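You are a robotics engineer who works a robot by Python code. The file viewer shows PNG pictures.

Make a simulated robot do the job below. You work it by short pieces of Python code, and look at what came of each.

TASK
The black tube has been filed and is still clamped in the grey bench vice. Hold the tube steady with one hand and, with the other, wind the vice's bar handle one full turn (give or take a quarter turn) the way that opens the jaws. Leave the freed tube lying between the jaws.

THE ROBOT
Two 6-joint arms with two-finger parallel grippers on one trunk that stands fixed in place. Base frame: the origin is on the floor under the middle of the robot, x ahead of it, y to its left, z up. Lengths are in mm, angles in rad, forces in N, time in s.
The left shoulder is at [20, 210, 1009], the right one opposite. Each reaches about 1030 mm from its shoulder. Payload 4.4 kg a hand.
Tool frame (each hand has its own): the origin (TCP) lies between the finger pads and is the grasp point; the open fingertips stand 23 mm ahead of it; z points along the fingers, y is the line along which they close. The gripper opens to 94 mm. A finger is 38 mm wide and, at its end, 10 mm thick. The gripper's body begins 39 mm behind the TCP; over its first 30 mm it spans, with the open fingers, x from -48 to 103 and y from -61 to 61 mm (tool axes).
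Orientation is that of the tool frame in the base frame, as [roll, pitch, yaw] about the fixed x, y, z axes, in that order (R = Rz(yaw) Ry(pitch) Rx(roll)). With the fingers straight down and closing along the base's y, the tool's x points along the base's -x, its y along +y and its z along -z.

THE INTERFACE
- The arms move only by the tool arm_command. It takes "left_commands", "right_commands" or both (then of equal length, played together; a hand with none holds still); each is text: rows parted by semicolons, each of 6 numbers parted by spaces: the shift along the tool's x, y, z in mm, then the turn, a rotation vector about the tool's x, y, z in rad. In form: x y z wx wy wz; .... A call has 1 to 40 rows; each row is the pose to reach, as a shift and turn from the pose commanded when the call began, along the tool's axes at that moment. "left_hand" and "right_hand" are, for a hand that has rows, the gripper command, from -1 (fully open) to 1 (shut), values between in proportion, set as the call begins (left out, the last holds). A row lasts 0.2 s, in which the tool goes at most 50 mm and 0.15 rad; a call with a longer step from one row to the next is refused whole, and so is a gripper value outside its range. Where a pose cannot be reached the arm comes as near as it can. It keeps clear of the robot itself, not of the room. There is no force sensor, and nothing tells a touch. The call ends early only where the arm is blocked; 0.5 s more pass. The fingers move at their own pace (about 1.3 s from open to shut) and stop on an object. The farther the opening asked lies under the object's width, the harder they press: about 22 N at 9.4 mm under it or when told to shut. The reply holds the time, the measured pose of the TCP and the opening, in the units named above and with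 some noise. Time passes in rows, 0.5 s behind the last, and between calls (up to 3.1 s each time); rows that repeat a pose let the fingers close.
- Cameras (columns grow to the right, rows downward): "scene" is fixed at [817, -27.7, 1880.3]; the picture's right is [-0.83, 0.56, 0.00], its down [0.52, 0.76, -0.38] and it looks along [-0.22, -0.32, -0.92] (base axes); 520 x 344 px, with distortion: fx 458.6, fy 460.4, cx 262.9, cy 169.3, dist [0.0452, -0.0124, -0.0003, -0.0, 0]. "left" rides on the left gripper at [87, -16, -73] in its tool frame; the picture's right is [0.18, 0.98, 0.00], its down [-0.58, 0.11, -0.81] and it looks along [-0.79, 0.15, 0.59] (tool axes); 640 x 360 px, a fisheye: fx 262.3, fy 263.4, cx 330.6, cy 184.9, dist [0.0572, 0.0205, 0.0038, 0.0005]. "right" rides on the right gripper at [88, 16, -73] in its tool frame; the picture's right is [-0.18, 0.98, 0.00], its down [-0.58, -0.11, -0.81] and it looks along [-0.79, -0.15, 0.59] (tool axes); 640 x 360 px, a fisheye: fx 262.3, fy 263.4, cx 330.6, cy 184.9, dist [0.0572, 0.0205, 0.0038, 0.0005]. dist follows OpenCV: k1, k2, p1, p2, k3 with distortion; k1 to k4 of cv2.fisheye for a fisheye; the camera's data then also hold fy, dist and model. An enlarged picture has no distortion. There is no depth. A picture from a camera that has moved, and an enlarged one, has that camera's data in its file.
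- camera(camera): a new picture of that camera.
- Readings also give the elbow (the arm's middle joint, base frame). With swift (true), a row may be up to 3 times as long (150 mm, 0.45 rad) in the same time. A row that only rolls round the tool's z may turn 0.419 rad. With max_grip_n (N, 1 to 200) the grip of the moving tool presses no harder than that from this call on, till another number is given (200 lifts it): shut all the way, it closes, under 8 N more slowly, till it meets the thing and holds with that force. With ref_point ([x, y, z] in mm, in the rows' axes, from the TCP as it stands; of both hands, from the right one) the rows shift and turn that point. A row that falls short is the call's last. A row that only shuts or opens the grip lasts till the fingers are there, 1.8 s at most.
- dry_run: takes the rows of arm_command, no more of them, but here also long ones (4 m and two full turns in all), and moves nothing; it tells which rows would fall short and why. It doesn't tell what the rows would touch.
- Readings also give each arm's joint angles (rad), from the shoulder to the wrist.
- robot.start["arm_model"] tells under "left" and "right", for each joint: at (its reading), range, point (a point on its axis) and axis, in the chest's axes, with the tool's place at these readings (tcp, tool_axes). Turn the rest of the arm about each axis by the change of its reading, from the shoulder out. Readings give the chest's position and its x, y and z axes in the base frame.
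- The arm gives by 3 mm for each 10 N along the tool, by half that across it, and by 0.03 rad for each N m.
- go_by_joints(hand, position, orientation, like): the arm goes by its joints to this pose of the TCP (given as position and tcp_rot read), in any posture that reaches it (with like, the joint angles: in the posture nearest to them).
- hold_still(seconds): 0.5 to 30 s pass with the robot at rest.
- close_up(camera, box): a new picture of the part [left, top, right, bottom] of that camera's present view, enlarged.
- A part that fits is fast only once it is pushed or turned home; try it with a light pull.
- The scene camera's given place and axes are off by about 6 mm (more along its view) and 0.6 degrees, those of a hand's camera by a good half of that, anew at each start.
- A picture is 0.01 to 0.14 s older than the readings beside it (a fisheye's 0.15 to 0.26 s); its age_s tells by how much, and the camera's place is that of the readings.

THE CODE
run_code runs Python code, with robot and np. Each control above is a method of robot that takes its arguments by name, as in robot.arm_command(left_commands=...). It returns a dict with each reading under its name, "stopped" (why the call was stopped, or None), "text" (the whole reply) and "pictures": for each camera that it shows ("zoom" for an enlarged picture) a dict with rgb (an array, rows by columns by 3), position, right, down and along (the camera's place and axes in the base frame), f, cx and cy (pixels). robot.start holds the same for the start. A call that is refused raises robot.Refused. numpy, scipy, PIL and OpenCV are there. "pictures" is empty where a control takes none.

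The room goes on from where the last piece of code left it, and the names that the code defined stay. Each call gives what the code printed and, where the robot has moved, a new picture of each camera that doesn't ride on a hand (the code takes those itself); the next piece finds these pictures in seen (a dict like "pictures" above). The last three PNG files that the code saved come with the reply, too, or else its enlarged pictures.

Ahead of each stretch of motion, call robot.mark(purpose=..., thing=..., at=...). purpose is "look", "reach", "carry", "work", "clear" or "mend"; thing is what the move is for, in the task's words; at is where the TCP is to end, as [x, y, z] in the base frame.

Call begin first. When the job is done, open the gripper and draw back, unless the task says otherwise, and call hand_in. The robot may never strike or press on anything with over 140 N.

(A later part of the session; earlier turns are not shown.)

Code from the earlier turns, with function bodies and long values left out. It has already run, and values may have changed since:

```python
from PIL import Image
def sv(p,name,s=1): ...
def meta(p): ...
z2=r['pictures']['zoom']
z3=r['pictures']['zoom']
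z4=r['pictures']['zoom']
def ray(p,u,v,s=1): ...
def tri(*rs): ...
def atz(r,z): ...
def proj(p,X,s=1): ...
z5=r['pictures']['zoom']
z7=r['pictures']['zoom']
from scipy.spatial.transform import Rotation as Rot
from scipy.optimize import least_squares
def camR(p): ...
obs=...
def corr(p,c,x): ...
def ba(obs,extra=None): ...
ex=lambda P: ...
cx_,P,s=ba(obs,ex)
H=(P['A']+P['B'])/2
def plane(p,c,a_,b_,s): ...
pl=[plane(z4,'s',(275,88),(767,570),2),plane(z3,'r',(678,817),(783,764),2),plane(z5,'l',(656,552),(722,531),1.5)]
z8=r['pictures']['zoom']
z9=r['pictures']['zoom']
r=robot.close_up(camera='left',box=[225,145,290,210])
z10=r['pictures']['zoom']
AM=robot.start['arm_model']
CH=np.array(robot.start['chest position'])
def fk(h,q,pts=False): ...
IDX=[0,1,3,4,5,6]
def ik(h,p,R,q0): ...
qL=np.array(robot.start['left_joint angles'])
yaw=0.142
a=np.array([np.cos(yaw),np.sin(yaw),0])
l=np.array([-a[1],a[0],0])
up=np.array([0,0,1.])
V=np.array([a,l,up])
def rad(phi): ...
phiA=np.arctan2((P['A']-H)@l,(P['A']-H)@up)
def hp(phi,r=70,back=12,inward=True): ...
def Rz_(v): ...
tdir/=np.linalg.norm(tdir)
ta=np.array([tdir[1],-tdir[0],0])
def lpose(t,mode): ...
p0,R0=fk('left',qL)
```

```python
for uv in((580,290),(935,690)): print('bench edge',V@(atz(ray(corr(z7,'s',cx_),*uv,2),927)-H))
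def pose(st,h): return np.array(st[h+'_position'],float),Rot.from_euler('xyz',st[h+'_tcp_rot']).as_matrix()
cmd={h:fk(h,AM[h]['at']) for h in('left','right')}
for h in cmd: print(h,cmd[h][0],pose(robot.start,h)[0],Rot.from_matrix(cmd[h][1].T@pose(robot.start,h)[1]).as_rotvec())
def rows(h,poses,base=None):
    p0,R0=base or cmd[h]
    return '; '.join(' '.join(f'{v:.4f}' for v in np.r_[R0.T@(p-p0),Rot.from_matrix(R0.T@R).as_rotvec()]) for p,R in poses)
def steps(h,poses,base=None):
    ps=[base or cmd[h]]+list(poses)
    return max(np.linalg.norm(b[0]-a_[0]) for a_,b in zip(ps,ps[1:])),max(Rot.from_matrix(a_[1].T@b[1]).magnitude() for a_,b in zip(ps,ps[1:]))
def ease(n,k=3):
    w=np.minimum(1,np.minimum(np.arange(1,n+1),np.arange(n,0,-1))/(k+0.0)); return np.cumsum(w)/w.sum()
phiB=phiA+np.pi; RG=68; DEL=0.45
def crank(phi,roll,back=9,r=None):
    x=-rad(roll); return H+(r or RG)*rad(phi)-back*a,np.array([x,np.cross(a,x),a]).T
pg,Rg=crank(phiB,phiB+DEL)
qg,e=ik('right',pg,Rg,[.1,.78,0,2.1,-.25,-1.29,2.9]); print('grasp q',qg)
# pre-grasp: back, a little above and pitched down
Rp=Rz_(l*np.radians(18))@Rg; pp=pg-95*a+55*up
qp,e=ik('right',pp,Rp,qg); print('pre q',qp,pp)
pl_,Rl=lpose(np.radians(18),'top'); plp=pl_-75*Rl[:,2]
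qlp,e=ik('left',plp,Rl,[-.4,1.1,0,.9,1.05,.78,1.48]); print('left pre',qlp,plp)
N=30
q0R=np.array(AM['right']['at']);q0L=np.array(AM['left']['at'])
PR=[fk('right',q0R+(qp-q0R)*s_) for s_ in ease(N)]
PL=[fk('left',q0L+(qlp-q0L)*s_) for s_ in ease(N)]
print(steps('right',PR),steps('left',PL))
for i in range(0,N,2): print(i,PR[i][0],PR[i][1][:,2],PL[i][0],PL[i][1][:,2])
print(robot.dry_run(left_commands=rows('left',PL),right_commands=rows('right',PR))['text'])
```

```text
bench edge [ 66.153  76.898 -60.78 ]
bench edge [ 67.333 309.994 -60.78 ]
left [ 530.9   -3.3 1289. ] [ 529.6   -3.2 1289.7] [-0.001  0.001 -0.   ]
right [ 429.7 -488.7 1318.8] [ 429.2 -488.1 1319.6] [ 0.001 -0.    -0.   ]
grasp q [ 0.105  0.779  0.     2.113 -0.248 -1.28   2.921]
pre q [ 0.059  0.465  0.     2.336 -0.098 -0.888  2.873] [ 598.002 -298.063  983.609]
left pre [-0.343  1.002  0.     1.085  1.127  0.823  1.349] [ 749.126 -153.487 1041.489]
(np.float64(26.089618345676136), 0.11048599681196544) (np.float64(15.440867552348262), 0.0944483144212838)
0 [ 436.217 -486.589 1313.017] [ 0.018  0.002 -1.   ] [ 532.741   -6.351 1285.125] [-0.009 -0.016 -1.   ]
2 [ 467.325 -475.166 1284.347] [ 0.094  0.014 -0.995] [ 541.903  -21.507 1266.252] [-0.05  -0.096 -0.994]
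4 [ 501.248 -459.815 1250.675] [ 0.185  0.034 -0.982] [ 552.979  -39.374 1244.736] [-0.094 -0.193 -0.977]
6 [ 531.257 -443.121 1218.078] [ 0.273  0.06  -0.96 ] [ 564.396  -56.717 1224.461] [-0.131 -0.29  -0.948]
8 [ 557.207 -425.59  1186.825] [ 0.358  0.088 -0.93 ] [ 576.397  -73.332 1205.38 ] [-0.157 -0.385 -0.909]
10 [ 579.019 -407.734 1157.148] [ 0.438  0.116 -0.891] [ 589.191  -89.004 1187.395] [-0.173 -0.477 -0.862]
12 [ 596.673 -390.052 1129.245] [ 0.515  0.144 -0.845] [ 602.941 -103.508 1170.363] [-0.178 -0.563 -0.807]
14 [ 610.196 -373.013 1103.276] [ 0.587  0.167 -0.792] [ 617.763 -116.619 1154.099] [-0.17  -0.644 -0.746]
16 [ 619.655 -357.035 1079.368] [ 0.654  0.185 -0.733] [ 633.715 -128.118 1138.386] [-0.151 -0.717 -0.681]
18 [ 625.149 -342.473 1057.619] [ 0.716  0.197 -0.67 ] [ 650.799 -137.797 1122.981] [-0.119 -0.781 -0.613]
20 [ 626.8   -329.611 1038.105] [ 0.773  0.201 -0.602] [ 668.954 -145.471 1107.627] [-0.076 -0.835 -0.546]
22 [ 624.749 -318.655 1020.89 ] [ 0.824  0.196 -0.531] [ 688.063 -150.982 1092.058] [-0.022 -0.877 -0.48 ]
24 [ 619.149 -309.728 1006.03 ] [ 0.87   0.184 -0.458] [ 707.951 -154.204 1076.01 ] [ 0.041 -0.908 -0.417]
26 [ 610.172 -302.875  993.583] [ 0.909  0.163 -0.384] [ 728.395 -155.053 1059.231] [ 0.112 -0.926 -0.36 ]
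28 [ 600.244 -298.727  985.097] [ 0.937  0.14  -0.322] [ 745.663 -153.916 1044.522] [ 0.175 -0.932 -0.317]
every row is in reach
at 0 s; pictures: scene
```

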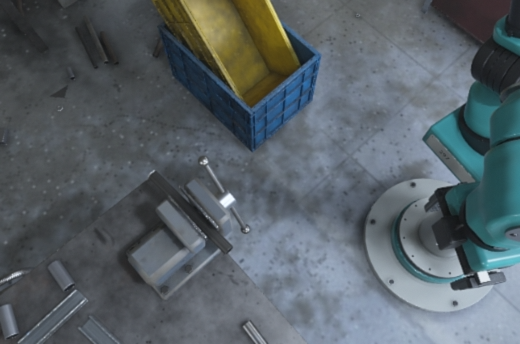

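```python
N=24
PR=[fk('right',q0R+(qp-q0R)*s_) for s_ in ease(N)]
PL=[fk('left',q0L+(qlp-q0L)*s_) for s_ in ease(N)]
print(steps('right',PR),steps('left',PL))
ang=np.linspace(0,2*np.pi,16)[1:]
CR=[crank(phiB+t_,phiB+np.clip(t_,DEL,2*np.pi-0.02)) for t_ in ang]
r=robot.dry_run(left_commands=rows('left',PL+[(pl_,Rl)]*16),right_commands=rows('right',PR+[(pg,Rg)]+CR))
print(r['text'],[k for k in r])
```

```text
(np.float64(32.87262727046057), 0.1406004124952164) (np.float64(19.513216250464247), 0.1199553383529756)
right hand would fall short: row 40 (row 40: joint 4 at its end (1 is at the shoulder); short by 14.0 mm and 2.967 rad; another posture of the arm reaches the last pose) ['stopped', 'text', 'right hand would fall short', 'pictures']
at 0 s; pictures: scene
```

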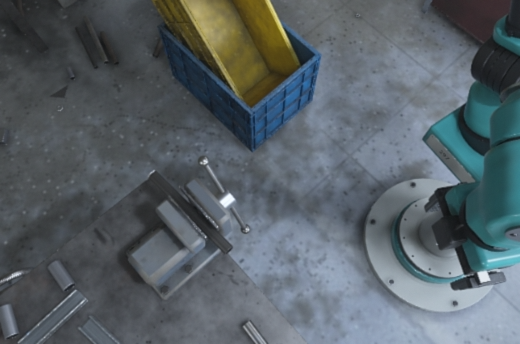

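```python
def rows(h,poses,base=None):
    p0,R0=base or cmd[h]; out=[]; prev=np.zeros(3)
    for p,R in poses:
        rv=Rot.from_matrix(R0.T@R).as_rotvec(); n=np.linalg.norm(rv)
        if n>1e-6:
            c=[rv/n*(n+2*np.pi*k) for k in(-1,0,1)]; rv=min(c,key=lambda v:np.linalg.norm(v-prev))
        prev=rv; out.append(' '.join(f'{v:.4f}' for v in np.r_[R0.T@(p-p0),rv]))
    return '; '.join(out)
rr=rows('right',PR+[(pg,Rg)]+CR); print(rr.split(';')[-4:])
r=robot.dry_run(left_commands=rows('left',PL+[(pl_,Rl)]*16),right_commands=rr)
print(r['text'])
q=qg
for c in CR:
    q,e=ik('right',*c,q); print(q)
```

```text
[' -140.7603 319.7752 318.1050 0.7075 -1.6365 -1.4656', ' -140.8362 319.5371 346.3799 1.0992 -1.5478 -1.7527', ' -146.9544 309.5383 372.1117 1.5070 -1.3868 -2.0154', ' -158.0571 291.5079 390.8511 1.9063 -1.1542 -2.2332']
every row is in reach
[ 0.16   0.786  0.     2.091 -0.307 -1.269  2.94 ]
[ 0.208  0.771  0.     2.068 -0.362 -1.238  2.578]
[ 0.241  0.739  0.     2.048 -0.404 -1.194  2.191]
[ 0.254  0.694  0.     2.036 -0.428 -1.144  1.802]
[ 0.247  0.644  0.     2.034 -0.43  -1.094  1.404]
[ 0.219  0.596  0.     2.04  -0.408 -1.051  0.991]
[ 0.174  0.557  0.     2.054 -0.363 -1.02   0.559]
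[ 0.12   0.535  0.     2.073 -0.3   -1.008  0.11 ]
[ 0.065  0.534  0.     2.095 -0.233 -1.021 -0.346]
[ 0.02   0.557  0.     2.115 -0.176 -1.058 -0.799]
[-0.006  0.598  0.     2.131 -0.142 -1.113 -1.241]
[-0.01   0.652  0.     2.14  -0.134 -1.175 -1.671]
[ 0.011  0.706  0.     2.14  -0.153 -1.23  -2.091]
[ 0.052  0.752  0.     2.13  -0.194 -1.267 -2.505]
[ 0.105  0.779  0.     2.113 -0.248 -1.28  -2.892]
at 0 s; pictures: scene
```

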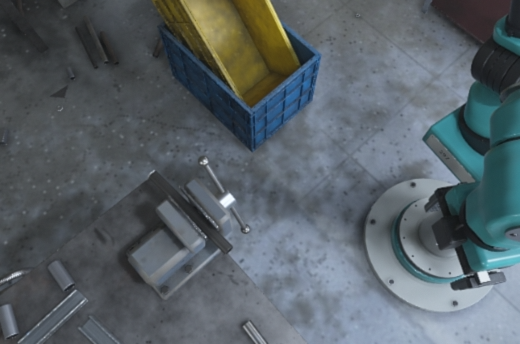

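```python
def move(L=None,R=None,lh=None,rh=None,**kw):
    k=dict(kw)
    if L is not None: k['left_commands']=rows('left',L)
    if R is not None: k['right_commands']=rows('right',R)
    if lh is not None: k['left_hand']=lh
    if rh is not None: k['right_hand']=rh
    r=robot.arm_command(**k); print(r['text'],'| stopped:',r['stopped'])
    for h,PS in(('left',L),('right',R)):
        if PS is not None:
            cmd[h]=PS[-1]; p,Rm=pose(r,h); print(h,'err',p-PS[-1][0],Rot.from_matrix(PS[-1][1].T@Rm).as_rotvec())
    return r
for h in cmd: cmd[h]=(np.round((cmd[h][0]+pose(robot.start,h)[0])/2,1),cmd[h][1])
robot.mark(purpose='reach',thing="black tube (left hand) and vice's bar handle (right hand)",at=[float(v) for v in plp])
r1=move(PL,PR,lh=-0.28,rh=-0.4)
L1=robot.camera(camera='left')['pictures']['left']; R1=robot.camera(camera='right')['pictures']['right']
sv(L1,'L.png',2);sv(R1,'R.png',2)
```

```text
time_s: 5.3
left_position: [750.3, -151.8, 1041.0]
left_tcp_rot: [3.139, -1.259, -1.369]
left_gripper_width: 60.1
left_joint angles: [-0.34, 1.007, 0.0, 1.08, 1.129, 0.824, 1.347]
left_elbow: [413.6, 154.1, 1256.3]
right_position: [597.5, -297.5, 983.8]
right_tcp_rot: [-2.945, -1.253, -0.066]
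right_gripper_width: 66.2
right_joint angles: [0.061, 0.468, 0.0, 2.335, -0.101, -0.894, 2.873]
right_elbow: [266.8, -363.6, 1380.0]
left joints allow a turn about the tool's z of: [4.363, -1.571]
right joints allow a turn about the tool's z of: [0.0, -5.76]
chest position: [0.9, -0.6, 1008.5]
chest axes: [[1.0, 0.0, 0.0], [0.0, 1.0, 0.0], [0.0, 0.0, 1.0]] | stopped: None
left err [ 1.174  1.687 -0.489] [-0.     0.002 -0.001]
right err [-0.502  0.563  0.191] [-0.001  0.003 -0.001]
at 5 s; pictures: scene, L.png, R.png
```

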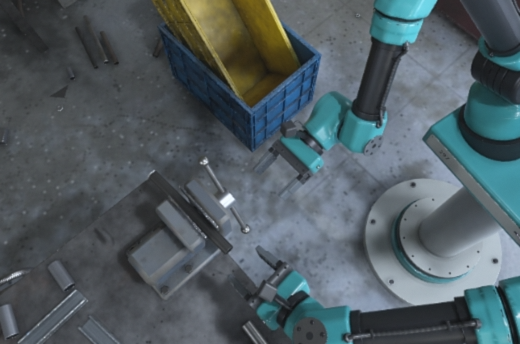

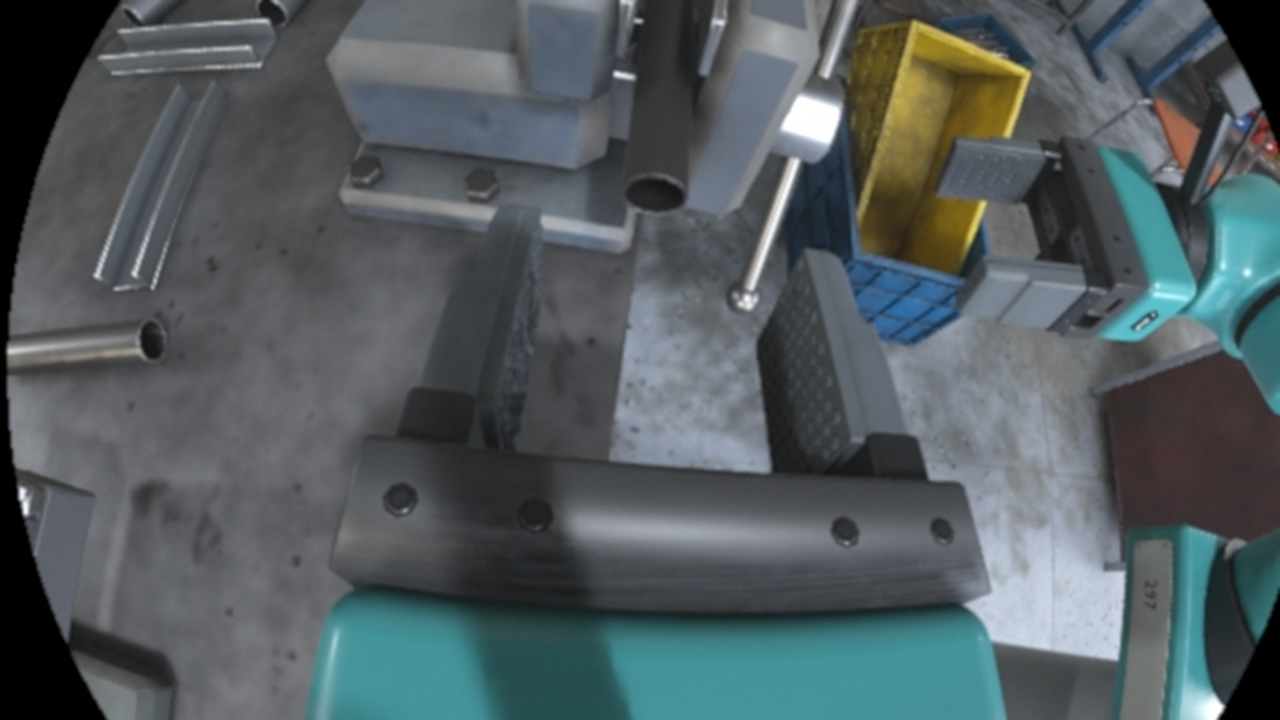

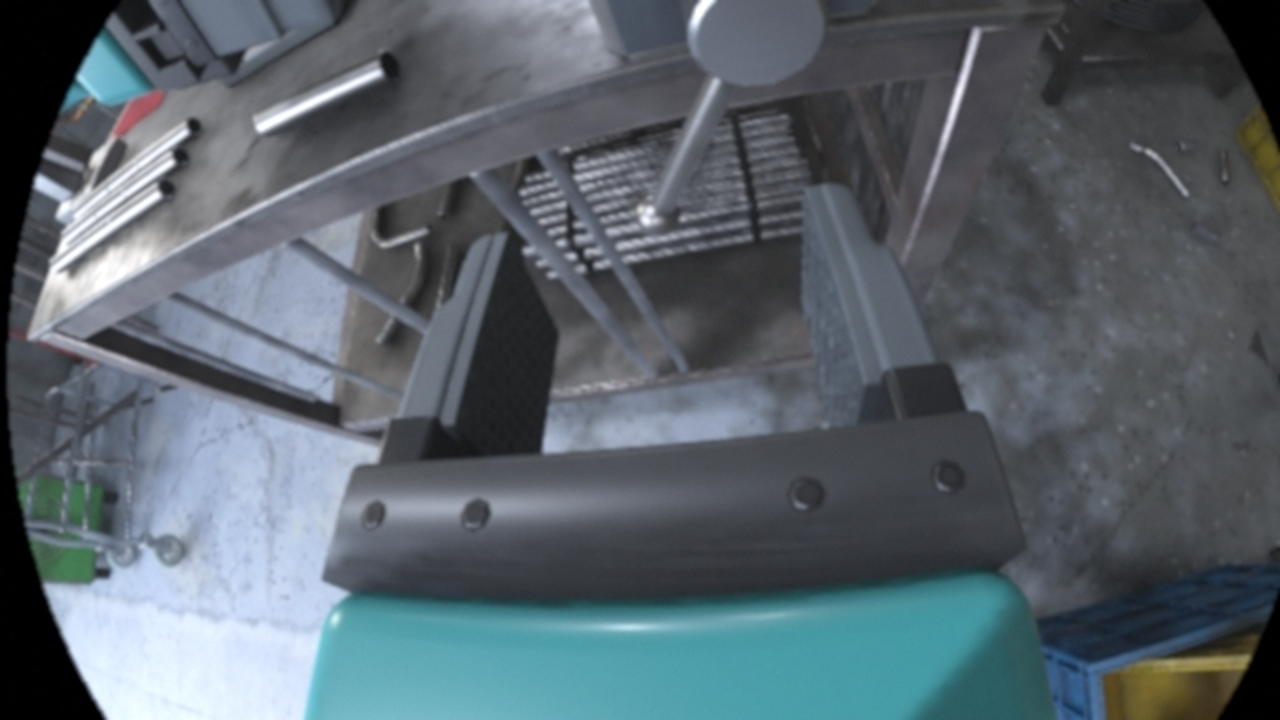

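```python
y1=robot.close_up(camera='left',box=[270,0,430,160])['pictures']['zoom']; sv(y1,'y1.png',2); print(meta(y1))
y2=robot.close_up(camera='right',box=[290,0,420,130])['pictures']['zoom']; sv(y2,'y2.png',2); print(meta(y2))
y3=robot.close_up(camera='left',box=[160,0,320,130])['pictures']['zoom']; sv(y3,'y3.png',1.5); print(meta(y3))
for n in P: print(n,proj(corr(y1,'l',cx_),P[n],2),proj(corr(y2,'r',cx_),P[n],2),proj(corr(y3,'l',cx_),P[n],1.5))
print(proj(corr(y1,'l',cx_),H,2),proj(corr(y2,'r',cx_),H,2))
```

```text
{'position': array([ 758.7, -106.9, 1145.9]), 'right': array([-0.952, -0.252,  0.175]), 'down': array([-0.296,  0.905, -0.307]), 'along': array([-0.081, -0.344, -0.935]), 'f': 851.7, 'cx': 240.5, 'cy': 720.5, 'age_s': 0.199}
{'position': array([ 559.8, -324.5, 1087.3]), 'right': array([ 0.063, -0.97 , -0.234]), 'down': array([-0.954,  0.01 , -0.299]), 'along': array([ 0.293,  0.242, -0.925]), 'f': 1019.6, 'cx': 203.9, 'cy': 855.3, 'age_s': 0.191}
{'position': array([ 758.7, -106.9, 1145.9]), 'right': array([-0.952, -0.252,  0.175]), 'down': array([-0.296,  0.905, -0.307]), 'along': array([-0.081, -0.344, -0.935]), 'f': 783.7, 'cx': 672.0, 'cy': 765.4, 'age_s': 0.199}
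A [1596.06  -845.549] [ 3311.58  -6024.636] [1777.43  -429.988]
B [ 794.558 1174.917] [ 355.737 1074.732] [1224.297  964.376]
T [519.911 784.196] [-651.56 -627.98] [1034.758  694.732]
b1 [-117.952  748.225] [ 163.873 -332.999] [594.557 669.907]
b2 [-598.173  649.782] [ 144.205 -632.578] [263.147 601.97 ]
pf [418.82 -53.84] [ -542.253 -2146.691] [964.993 116.386]
pm [782.385  41.878] [ -580.254 -1966.767] [1215.897  182.443]
j1 [1124.01    58.259] [ -518.627 -1883.282] [1451.659  193.748]
j2 [909.711   0.369] [ -486.522 -2016.4  ] [1303.767  153.797]
j3 [ 948.87  -638.409] [ 1743.534 -3263.736] [1330.791 -287.037]
lt [-275.719 1985.617] [-925.793  261.262] [ 485.678 1523.856]
[1067.919  485.814] [769.694  80.487]
at 5 s; pictures: y1.png, y2.png, y3.png
```

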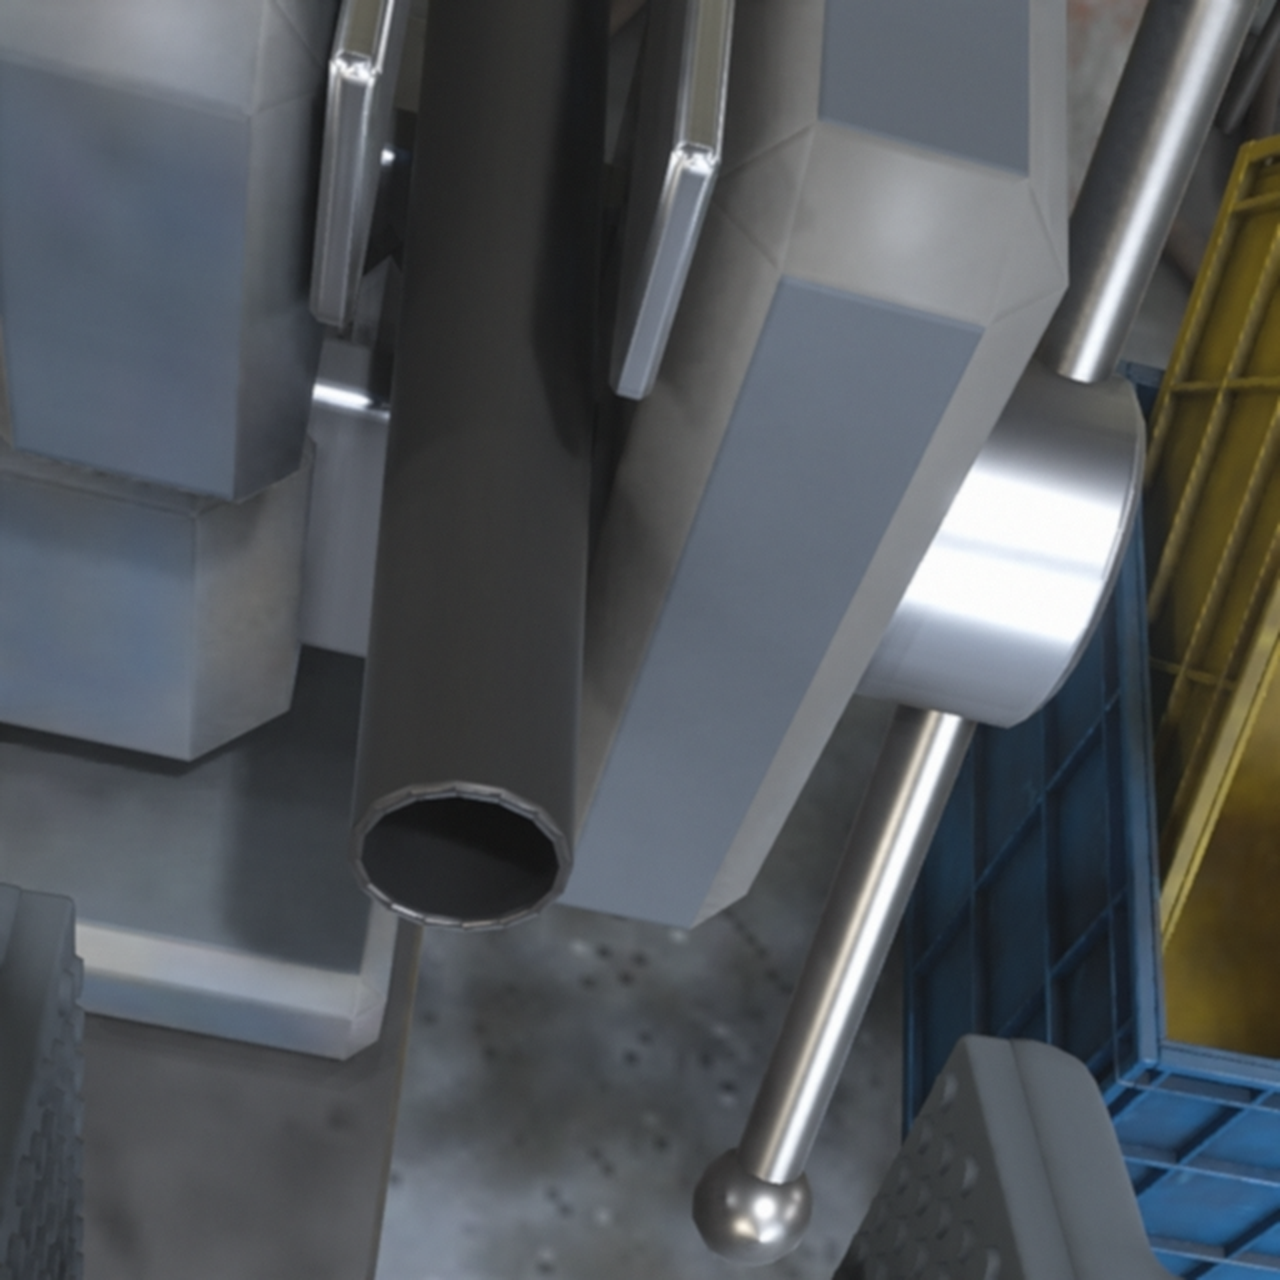

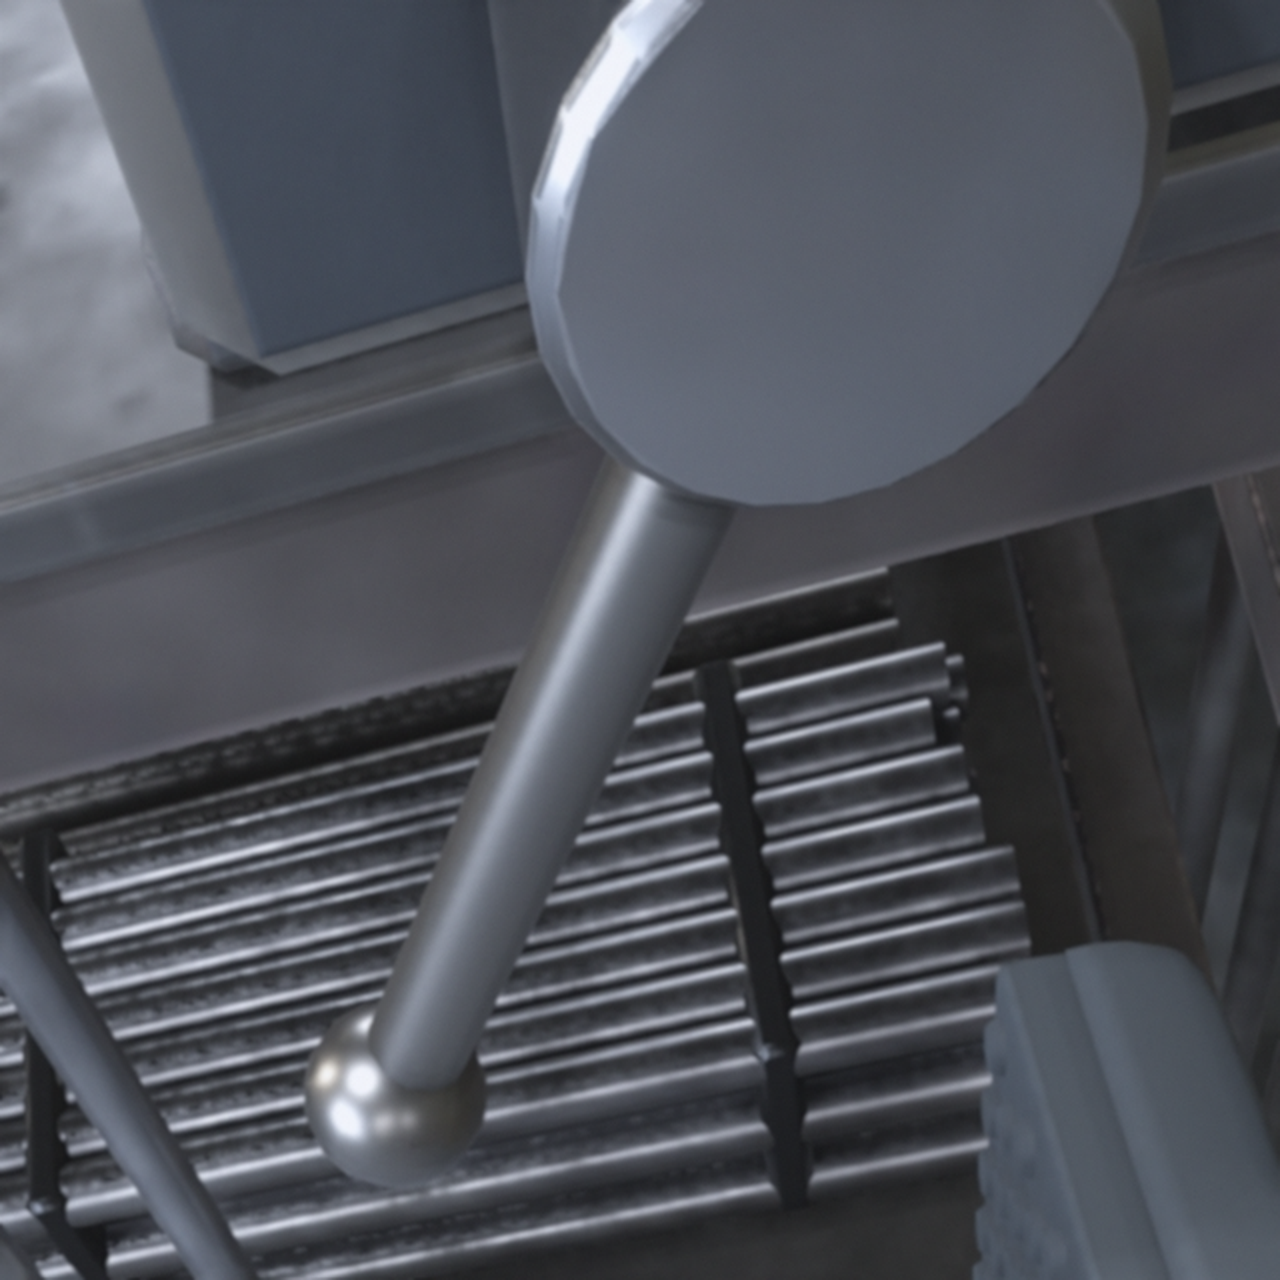

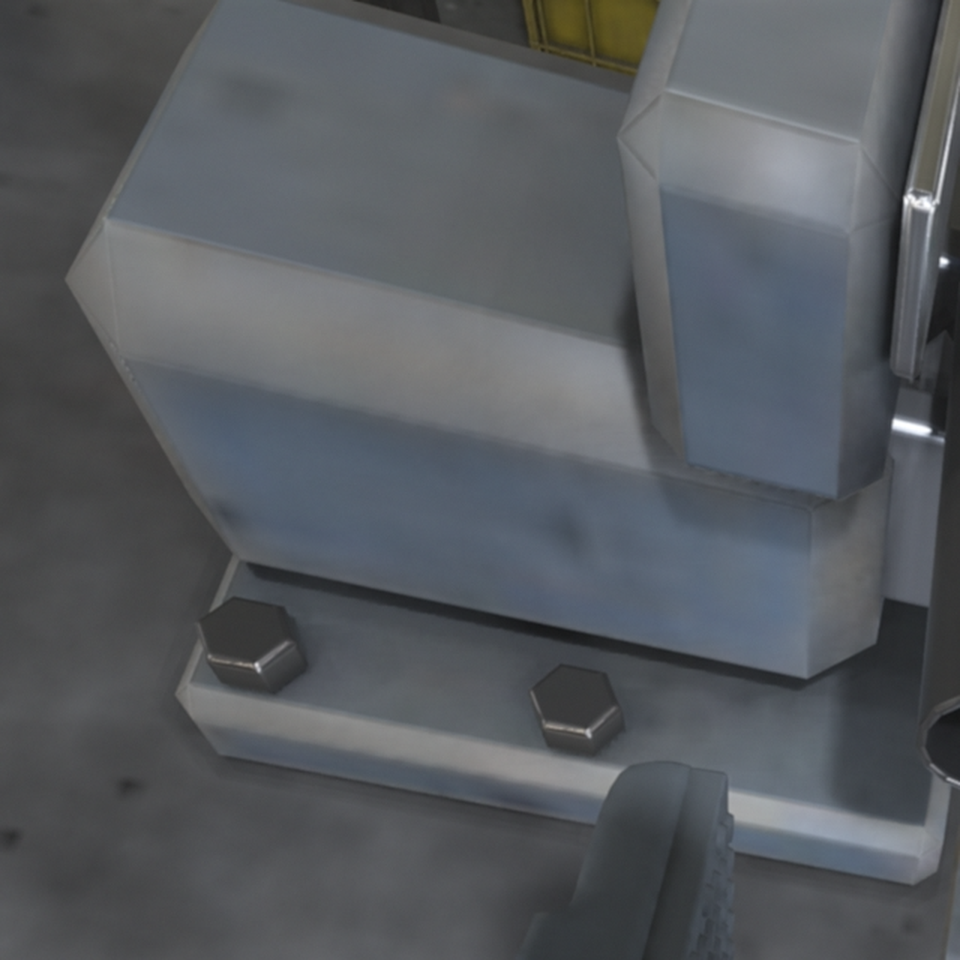

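```python
obs2={k:list(v) for k,v in obs.items()}
obs2['B']+=[('l',y1,753,1205,2),('r',y2,396,1097,2)]
obs2['T']+=[('l',y1,463,856,2)]
obs2['pf']+=[('l',y1,353,68,2)]
obs2['pm']+=[('l',y1,694,157,2)]
obs2['j1']+=[('l',y1,1028,178,2)]
obs2['j2']+=[('l',y1,818,122,2)]
obs2['b1']+=[('l',y3,574,695,1.5)]
obs2['b2']+=[('l',y3,243,630,1.5)]
cx2,P2,s=ba(obs2,ex); print(cx2.reshape(3,6), s.cost)
def rep(P_,c_,ob):
    for n in P_: print(n,P_[n],[round(float(np.linalg.norm(np.cross(P_[n]-ray(corr(p,c,c_),u,v,s_)[0],ray(corr(p,c,c_),u,v,s_)[1]))),1) for c,p,u,v,s_ in ob[n]])
rep(P2,cx2,obs2)
H2=(P2['A']+P2['B'])/2; print('H2',H2,np.linalg.norm(P2['A']-P2['B']))
for n in P2: print(n,V@(P2[n]-H2))
# fingers in the hand cameras
f1=robot.close_up(camera='left',box=[190,80,490,290])['pictures']['zoom']; sv(f1,'f1.png',2)
f2=robot.close_up(camera='right',box=[180,70,490,290])['pictures']['zoom']; sv(f2,'f2.png',2)
from PIL import ImageDraw
for h,c,f_,nm in(('left','l',f1,'f1.png'),('right','r',f2,'f2.png')):
    p,Rm=pose(r1,h); w=r1[h+'_gripper_width']/2
    im=Image.open(nm); d=ImageDraw.Draw(im)
    for cc,col in((np.zeros(18),'red'),(cx2,'yellow')):
        for sy in(-1,1):
            pts=[proj(corr(f_,c,cc),p+Rm@np.array(v),2) for v in((19,sy*w,-20),(19,sy*w,23),(-19,sy*w,23),(-19,sy*w,-20))]
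            d.line([tuple(x) for x in pts],fill=col,width=1)
    im.save(nm)
```

```text
[[ 0.212  4.922 -3.917 -0.006  0.002  0.002]
 [ 0.453 -2.777 -1.885 -0.002  0.    -0.002]
 [-1.311 -0.482  0.685 -0.     0.001 -0.002]] 14.657679458665882
A [ 715.519 -371.401 1077.972] [1.4, 1.2, 0.9]
B [ 700.807 -263.935  884.905] [0.7, 0.4, 0.8, 0.2, 0.1]
T [ 764.632 -215.647 1012.118] [0.4, 0.3, 0.5, 0.4]
b1 [ 847.944 -246.029  944.42 ] [0.2, 0.8, 0.7]
b2 [ 907.978 -236.962  944.056] [0.2, 0.8, 0.5]
pf [ 790.508 -251.164 1053.764] [0.3, 0.5, 0.8, 0.3]
pm [ 762.329 -255.495 1053.772] [0.4, 0.2, 0.3]
j1 [ 735.542 -266.12  1055.129] [0.3, 0.5, 0.4]
j2 [ 753.627 -263.619 1054.859] [0.3, 0.2, 0.4]
j3 [ 766.343 -358.267 1054.979] [0.7, 0.7]
lt [809.743 -94.212 930.449] [0.1, 0.1]
H2 [ 708.163 -317.668  981.439] 221.4502582410252
A [ -0.323 -54.234  96.533]
B [  0.323  54.234 -96.533]
T [70.339 93.002 30.68 ]
b1 [148.512  51.136 -37.018]
b2 [209.225  51.616 -37.382]
pf [90.928 54.181 72.325]
pm [62.419 53.881 72.333]
j1 [34.398 47.155 73.69 ]
j2 [52.656 47.07  73.42 ]
j3 [ 51.848 -48.424  73.541]
lt [132.182 206.831 -50.989]
at 5 s; pictures: f1.png, f2.png
```

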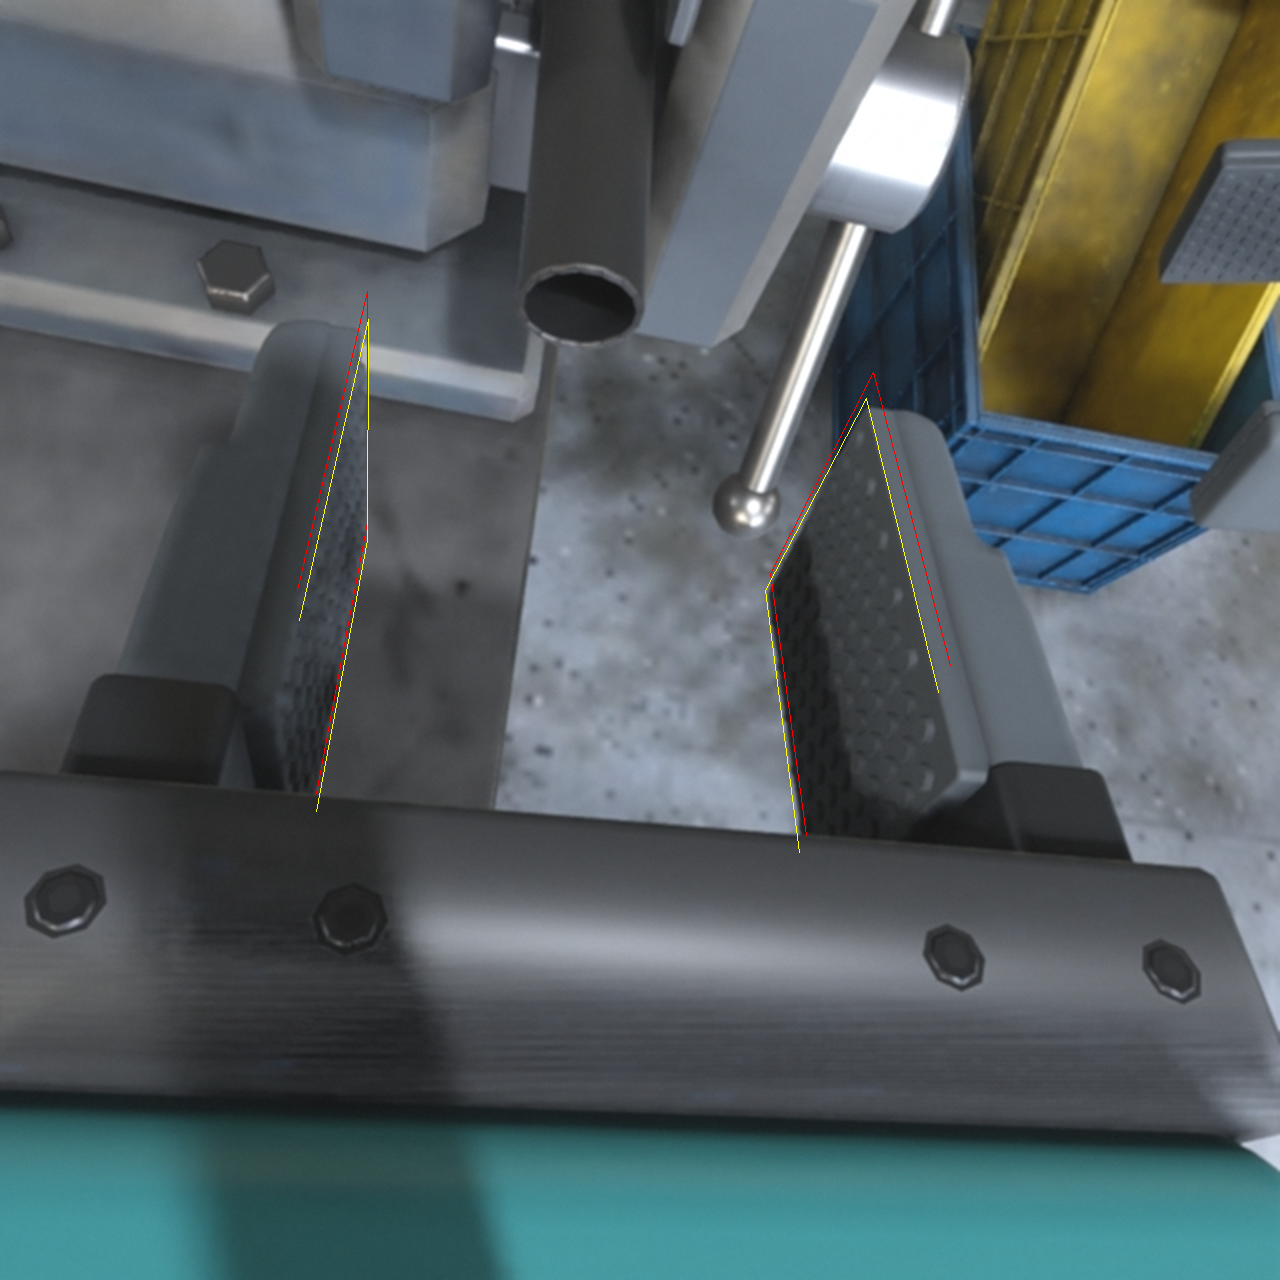

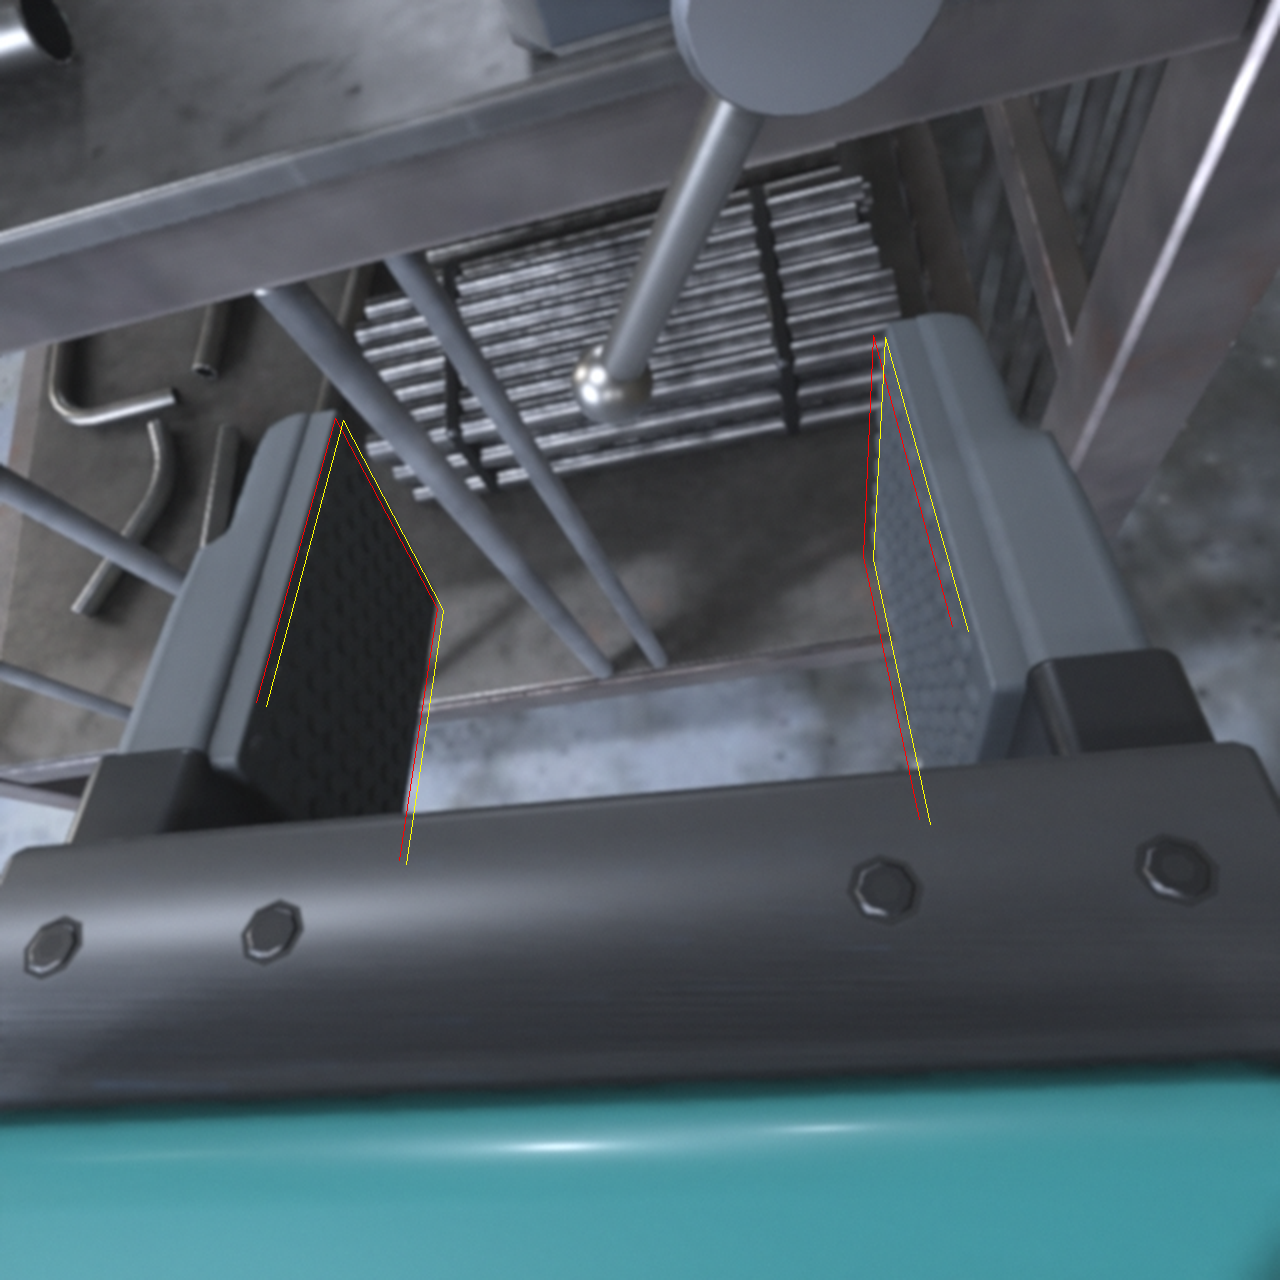

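```python
rim=[(560,292),(568,225),(590,140),(640,65),(700,5),(1105,5),(1135,60),(1147,125),(1143,200),(1118,275),(1075,345),(1020,402),(955,450),(890,484),(820,502),(755,503),(690,490),(635,460),(597,420),(572,360)]
tips=[('left','l',f1,-1,365,329),('left','l',f1,1,868,407),('right','r',f2,-1,336,410),('right','r',f2,1,886,324)]
names=list(obs2)
sig=np.array([4,4,7,.007,.007,.007]+[2.2,2.2,2.2,.005,.005,.005]*2)
def f(x):
    res=list(x[:18]/sig); Pp=dict(zip(names,x[18:].reshape(-1,3)))
    for n in names:
        for c,p,u,v,s_ in obs2[n]:
            o,d=ray(corr(p,c,x),u,v,s_); res+=list(np.cross(Pp[n]-o,d)/(1.2 if n=='A' and c!='s' else .7))
    for h,c,f_,sy,u,v in tips:
        p,Rm=pose(r1,h); X=p+Rm@np.array([19,sy*(r1[h+'_gripper_width']/2+.3),23]); o,d=ray(corr(f_,c,x),u,v,2); res+=list(np.cross(X-o,d)/.7)
    return np.array(res+ex(Pp))
s=least_squares(f,np.r_[cx2,np.array([P2[n] for n in names]).ravel()],x_scale=np.r_[sig,np.ones(3*len(names))])
cx3=s.x[:18]; P3=dict(zip(names,s.x[18:].reshape(-1,3))); print(cx3.reshape(3,6),s.cost); rep(P3,cx3,obs2)
H3=(P3['A']+P3['B'])/2; print('H3',H3,np.linalg.norm(P3['A']-P3['B']))
print('yaws',[np.arctan2(*(P3[b]-P3[a_])[[1,0]]).round(3) for a_,b in(('b1','b2'),('j1','j2'),('pm','pf'),('j1','pf'))],np.arctan2((P3['j3']-P3['j2'])[0],-(P3['j3']-P3['j2'])[1]),np.arctan2((P3['A']-P3['B'])[0],-(P3['A']-P3['B'])[1]))
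for xf in(-8,-10,-12):
    pts=[]
    for uv in rim:
        o,d=ray(corr(y2,'r',cx3),*uv,2); t_=(xf-(o-H3)@a)/(d@a); pts.append((V@(o+t_*d-H3))[1:])
    pts=np.array(pts); c=least_squares(lambda c:np.linalg.norm(pts-c[:2],axis=1)-c[2],[0,0,20]); print(xf,c.x,np.std(c.fun))
T23=atz(ray(corr(z4,'s',cx3),275,88,2),P3['T'][2]); t3=P3['T']-T23; print('tube',T23,np.linalg.norm(t3),t3/np.linalg.norm(t3))
def overlay(p,c,s_,name):
    q=corr(p,c,cx3); im=Image.fromarray(p['rgb']); im=im.resize((int(im.width*s_),int(im.height*s_)),Image.LANCZOS); d=ImageDraw.Draw(im)
    th=np.linspace(0,2*np.pi,40)
    for xf in(-10,0,26): d.line([tuple(proj(q,H3+xf*a+22*rad(t_),s_)) for t_ in th],fill='yellow')
    d.line([tuple(proj(q,P3[n],s_)) for n in 'AB'],fill='red')
    tt=t3/np.linalg.norm(t3); n_=np.cross(tt,up)
    for sg in(-1,1): d.line([tuple(proj(q,X+sg*10.5*n_,s_)) for X in(P3['T'],T23)],fill='lime')
    im.save(name)
overlay(y1,'l',1.5,'o1.png'); overlay(z2,'s',2,'o2.png'); overlay(y2,'r',1,'o3.png')
```

```text
[[-0.48   4.271 -4.077 -0.006  0.002  0.001]
 [ 0.618 -3.754 -2.087 -0.004 -0.001 -0.001]
 [-0.641  0.63   1.361  0.002 -0.    -0.002]] 13.473674734393612
A [ 716.122 -372.596 1077.615] [0.8, 2.2, 1.5]
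B [ 700.783 -264.315  884.558] [0.5, 0.4, 0.9, 0.2, 0.5]
T [ 764.707 -216.219 1012.082] [0.4, 0.2, 0.3, 0.3]
b1 [ 848.036 -246.512  944.653] [0.2, 0.7, 0.7]
b2 [ 908.079 -237.474  944.362] [0.1, 0.7, 0.6]
pf [ 790.534 -251.779 1053.786] [0.2, 0.5, 0.7, 0.1]
pm [ 762.395 -256.089 1053.851] [0.3, 0.1, 0.3]
j1 [ 735.618 -266.684 1055.241] [0.3, 0.4, 0.4]
j2 [ 753.695 -264.199 1054.945] [0.2, 0.1, 0.3]
j3 [ 766.474 -358.76  1054.993] [0.5, 0.5]
lt [809.738 -94.728 930.283] [0.1, 0.1]
H3 [ 708.452 -318.455  981.087] 221.88122617830865
yaws [np.float64(0.149), np.float64(0.137), np.float64(0.152), np.float64(0.265)] 0.13432732878845619 0.14071737315353375
-8 [-0.076 -2.875 20.088] 0.14323647734260284
-10 [ 0.154 -1.336 19.802] 0.14119194633207893
-12 [ 0.384  0.202 19.515] 0.13914741532155353
tube [ 810.685 -437.159 1012.082] 225.67340715262756 [-0.204  0.979  0.   ]
at 5 s; pictures: o1.png, o2.png, o3.png
```

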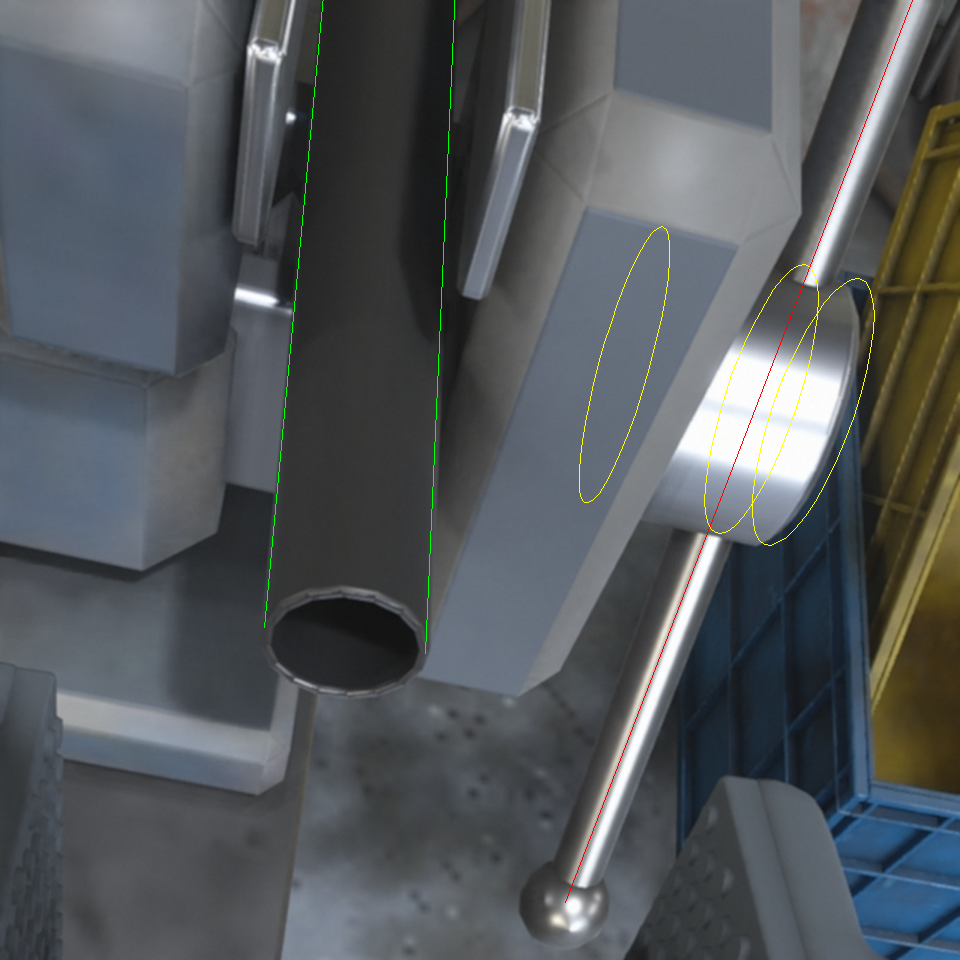

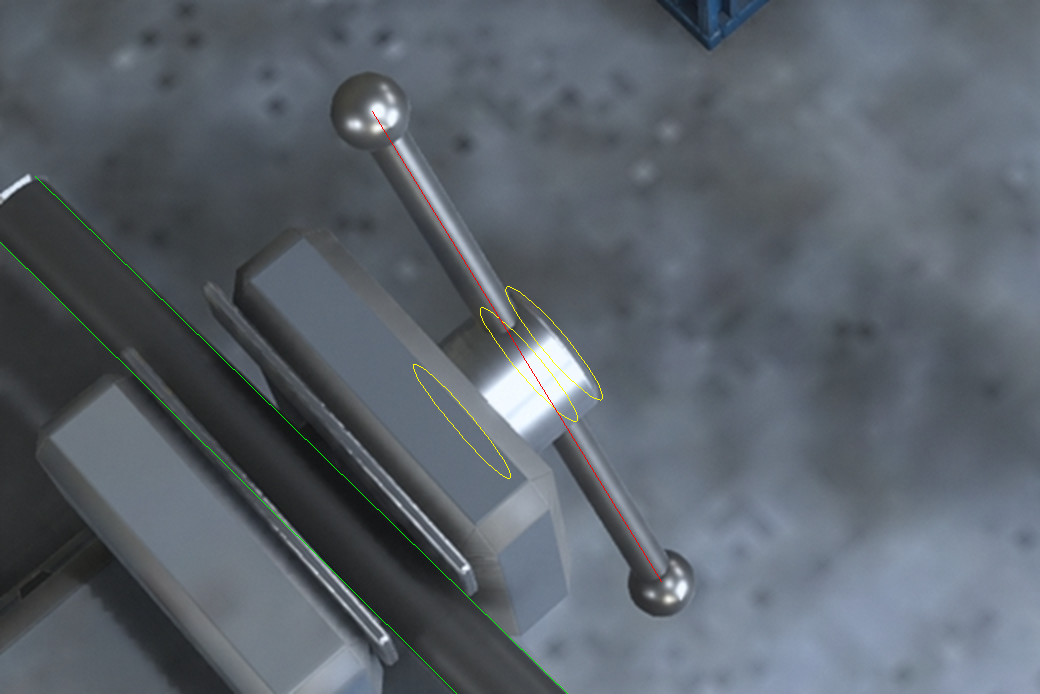

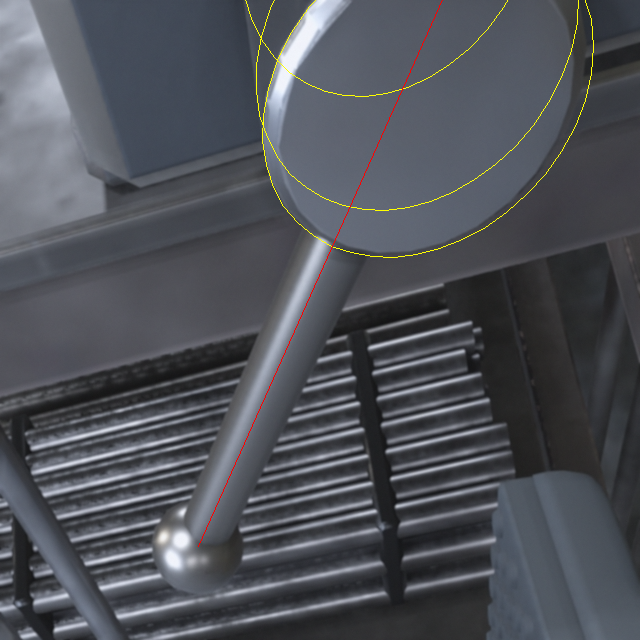

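```python
H=np.array([708.5,-318.4,980.5]); P=P3
phiB=np.arctan2((P['B']-P['A'])@l,(P['B']-P['A'])@up); print(np.degrees(phiB))
RG=70; DEL=0.47
tdir=t3/np.linalg.norm(t3); ta=np.array([tdir[1],-tdir[0],0])
_,Rl=lpose(np.radians(15),'top'); pl_=P['T']-3*tdir
pg,Rg=crank(phiB,phiB+DEL)
def bez(h,p1,R1,pc,n,k=2,rf=0.75):
    p0,R0=cmd[h]; rv=Rot.from_matrix(R0.T@R1).as_rotvec()
    return [((1-s_)**2*p0+2*s_*(1-s_)*pc+s_**2*p1,R0@Rz_(rv*min(1,s_/rf))) for s_ in ease(n,k)]
PL=bez('left',pl_,Rl,pl_-45*Rl[:,2],8); PR=bez('right',pg,Rg,pg-65*a,8)
print(steps('left',PL),steps('right',PR),ik('right',pg,Rg,qg))
for p,R in PR: print(V@(p-H))
d=robot.dry_run(left_commands=rows('left',PL),right_commands=rows('right',PR))['text']; print(d)
if 'every row' in d:
    robot.mark(purpose='reach',thing="black tube (left hand) and vice's bar handle (right hand)",at=[float(v) for v in pl_])
    r2=move(PL,PR,lh=1-42/47,rh=1-50/47)
    L2=robot.close_up(camera='left',box=[210,20,450,260])['pictures']['zoom']; R2=robot.close_up(camera='right',box=[210,20,450,260])['pictures']['zoom']
    overlay(L2,'l',1.5,'o1.png'); overlay(R2,'r',1.5,'o2.png')
```

```text
150.46951188358702
(np.float64(12.167689512863072), 0.010034550580405758) (np.float64(18.935009636566424), 0.059958477305240135) (array([ 0.112,  0.799,  0.   ,  2.101, -0.255, -1.288,  2.901]), np.float64(5.2057717015798035e-15))
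[-101.698   35.595   -5.709]
[-91.084  35.285 -21.386]
[-79.143  35.026 -34.451]
[-65.877  34.819 -44.903]
[-51.284  34.664 -52.741]
[-35.365  34.56  -57.967]
[-18.12   34.509 -60.58 ]
[ -9.     34.502 -60.907]
every row is in reach
time_s: 7.4
left_position: [765.7, -218.2, 1011.5]
left_tcp_rot: [-3.129, -1.309, -1.373]
left_gripper_width: 41.9
left_joint angles: [-0.387, 1.147, 0.0, 0.923, 1.19, 0.796, 1.342]
left_elbow: [431.1, 102.6, 1211.1]
right_position: [694.1, -286.2, 919.9]
right_tcp_rot: [-1.598, -1.526, -1.402]
right_gripper_width: 50.1
right_joint angles: [0.112, 0.799, 0.0, 2.1, -0.255, -1.286, 2.901]
right_elbow: [383.0, -349.7, 1272.8]
left joints allow a turn about the tool's z of: [4.363, -1.571]
right joints allow a turn about the tool's z of: [0.0, -5.76]
chest position: [0.9, -0.6, 1008.5]
chest axes: [[1.0, 0.0, 0.0], [0.0, 1.0, 0.0], [0.0, 0.0, 1.0]] | stopped: None
left err [ 0.381  0.956 -0.582] [0.005 0.    0.002]
right err [-0.608 -0.681  0.307] [-0.    -0.001 -0.001]
at 7 s; pictures: scene, o1.png, o2.png
```

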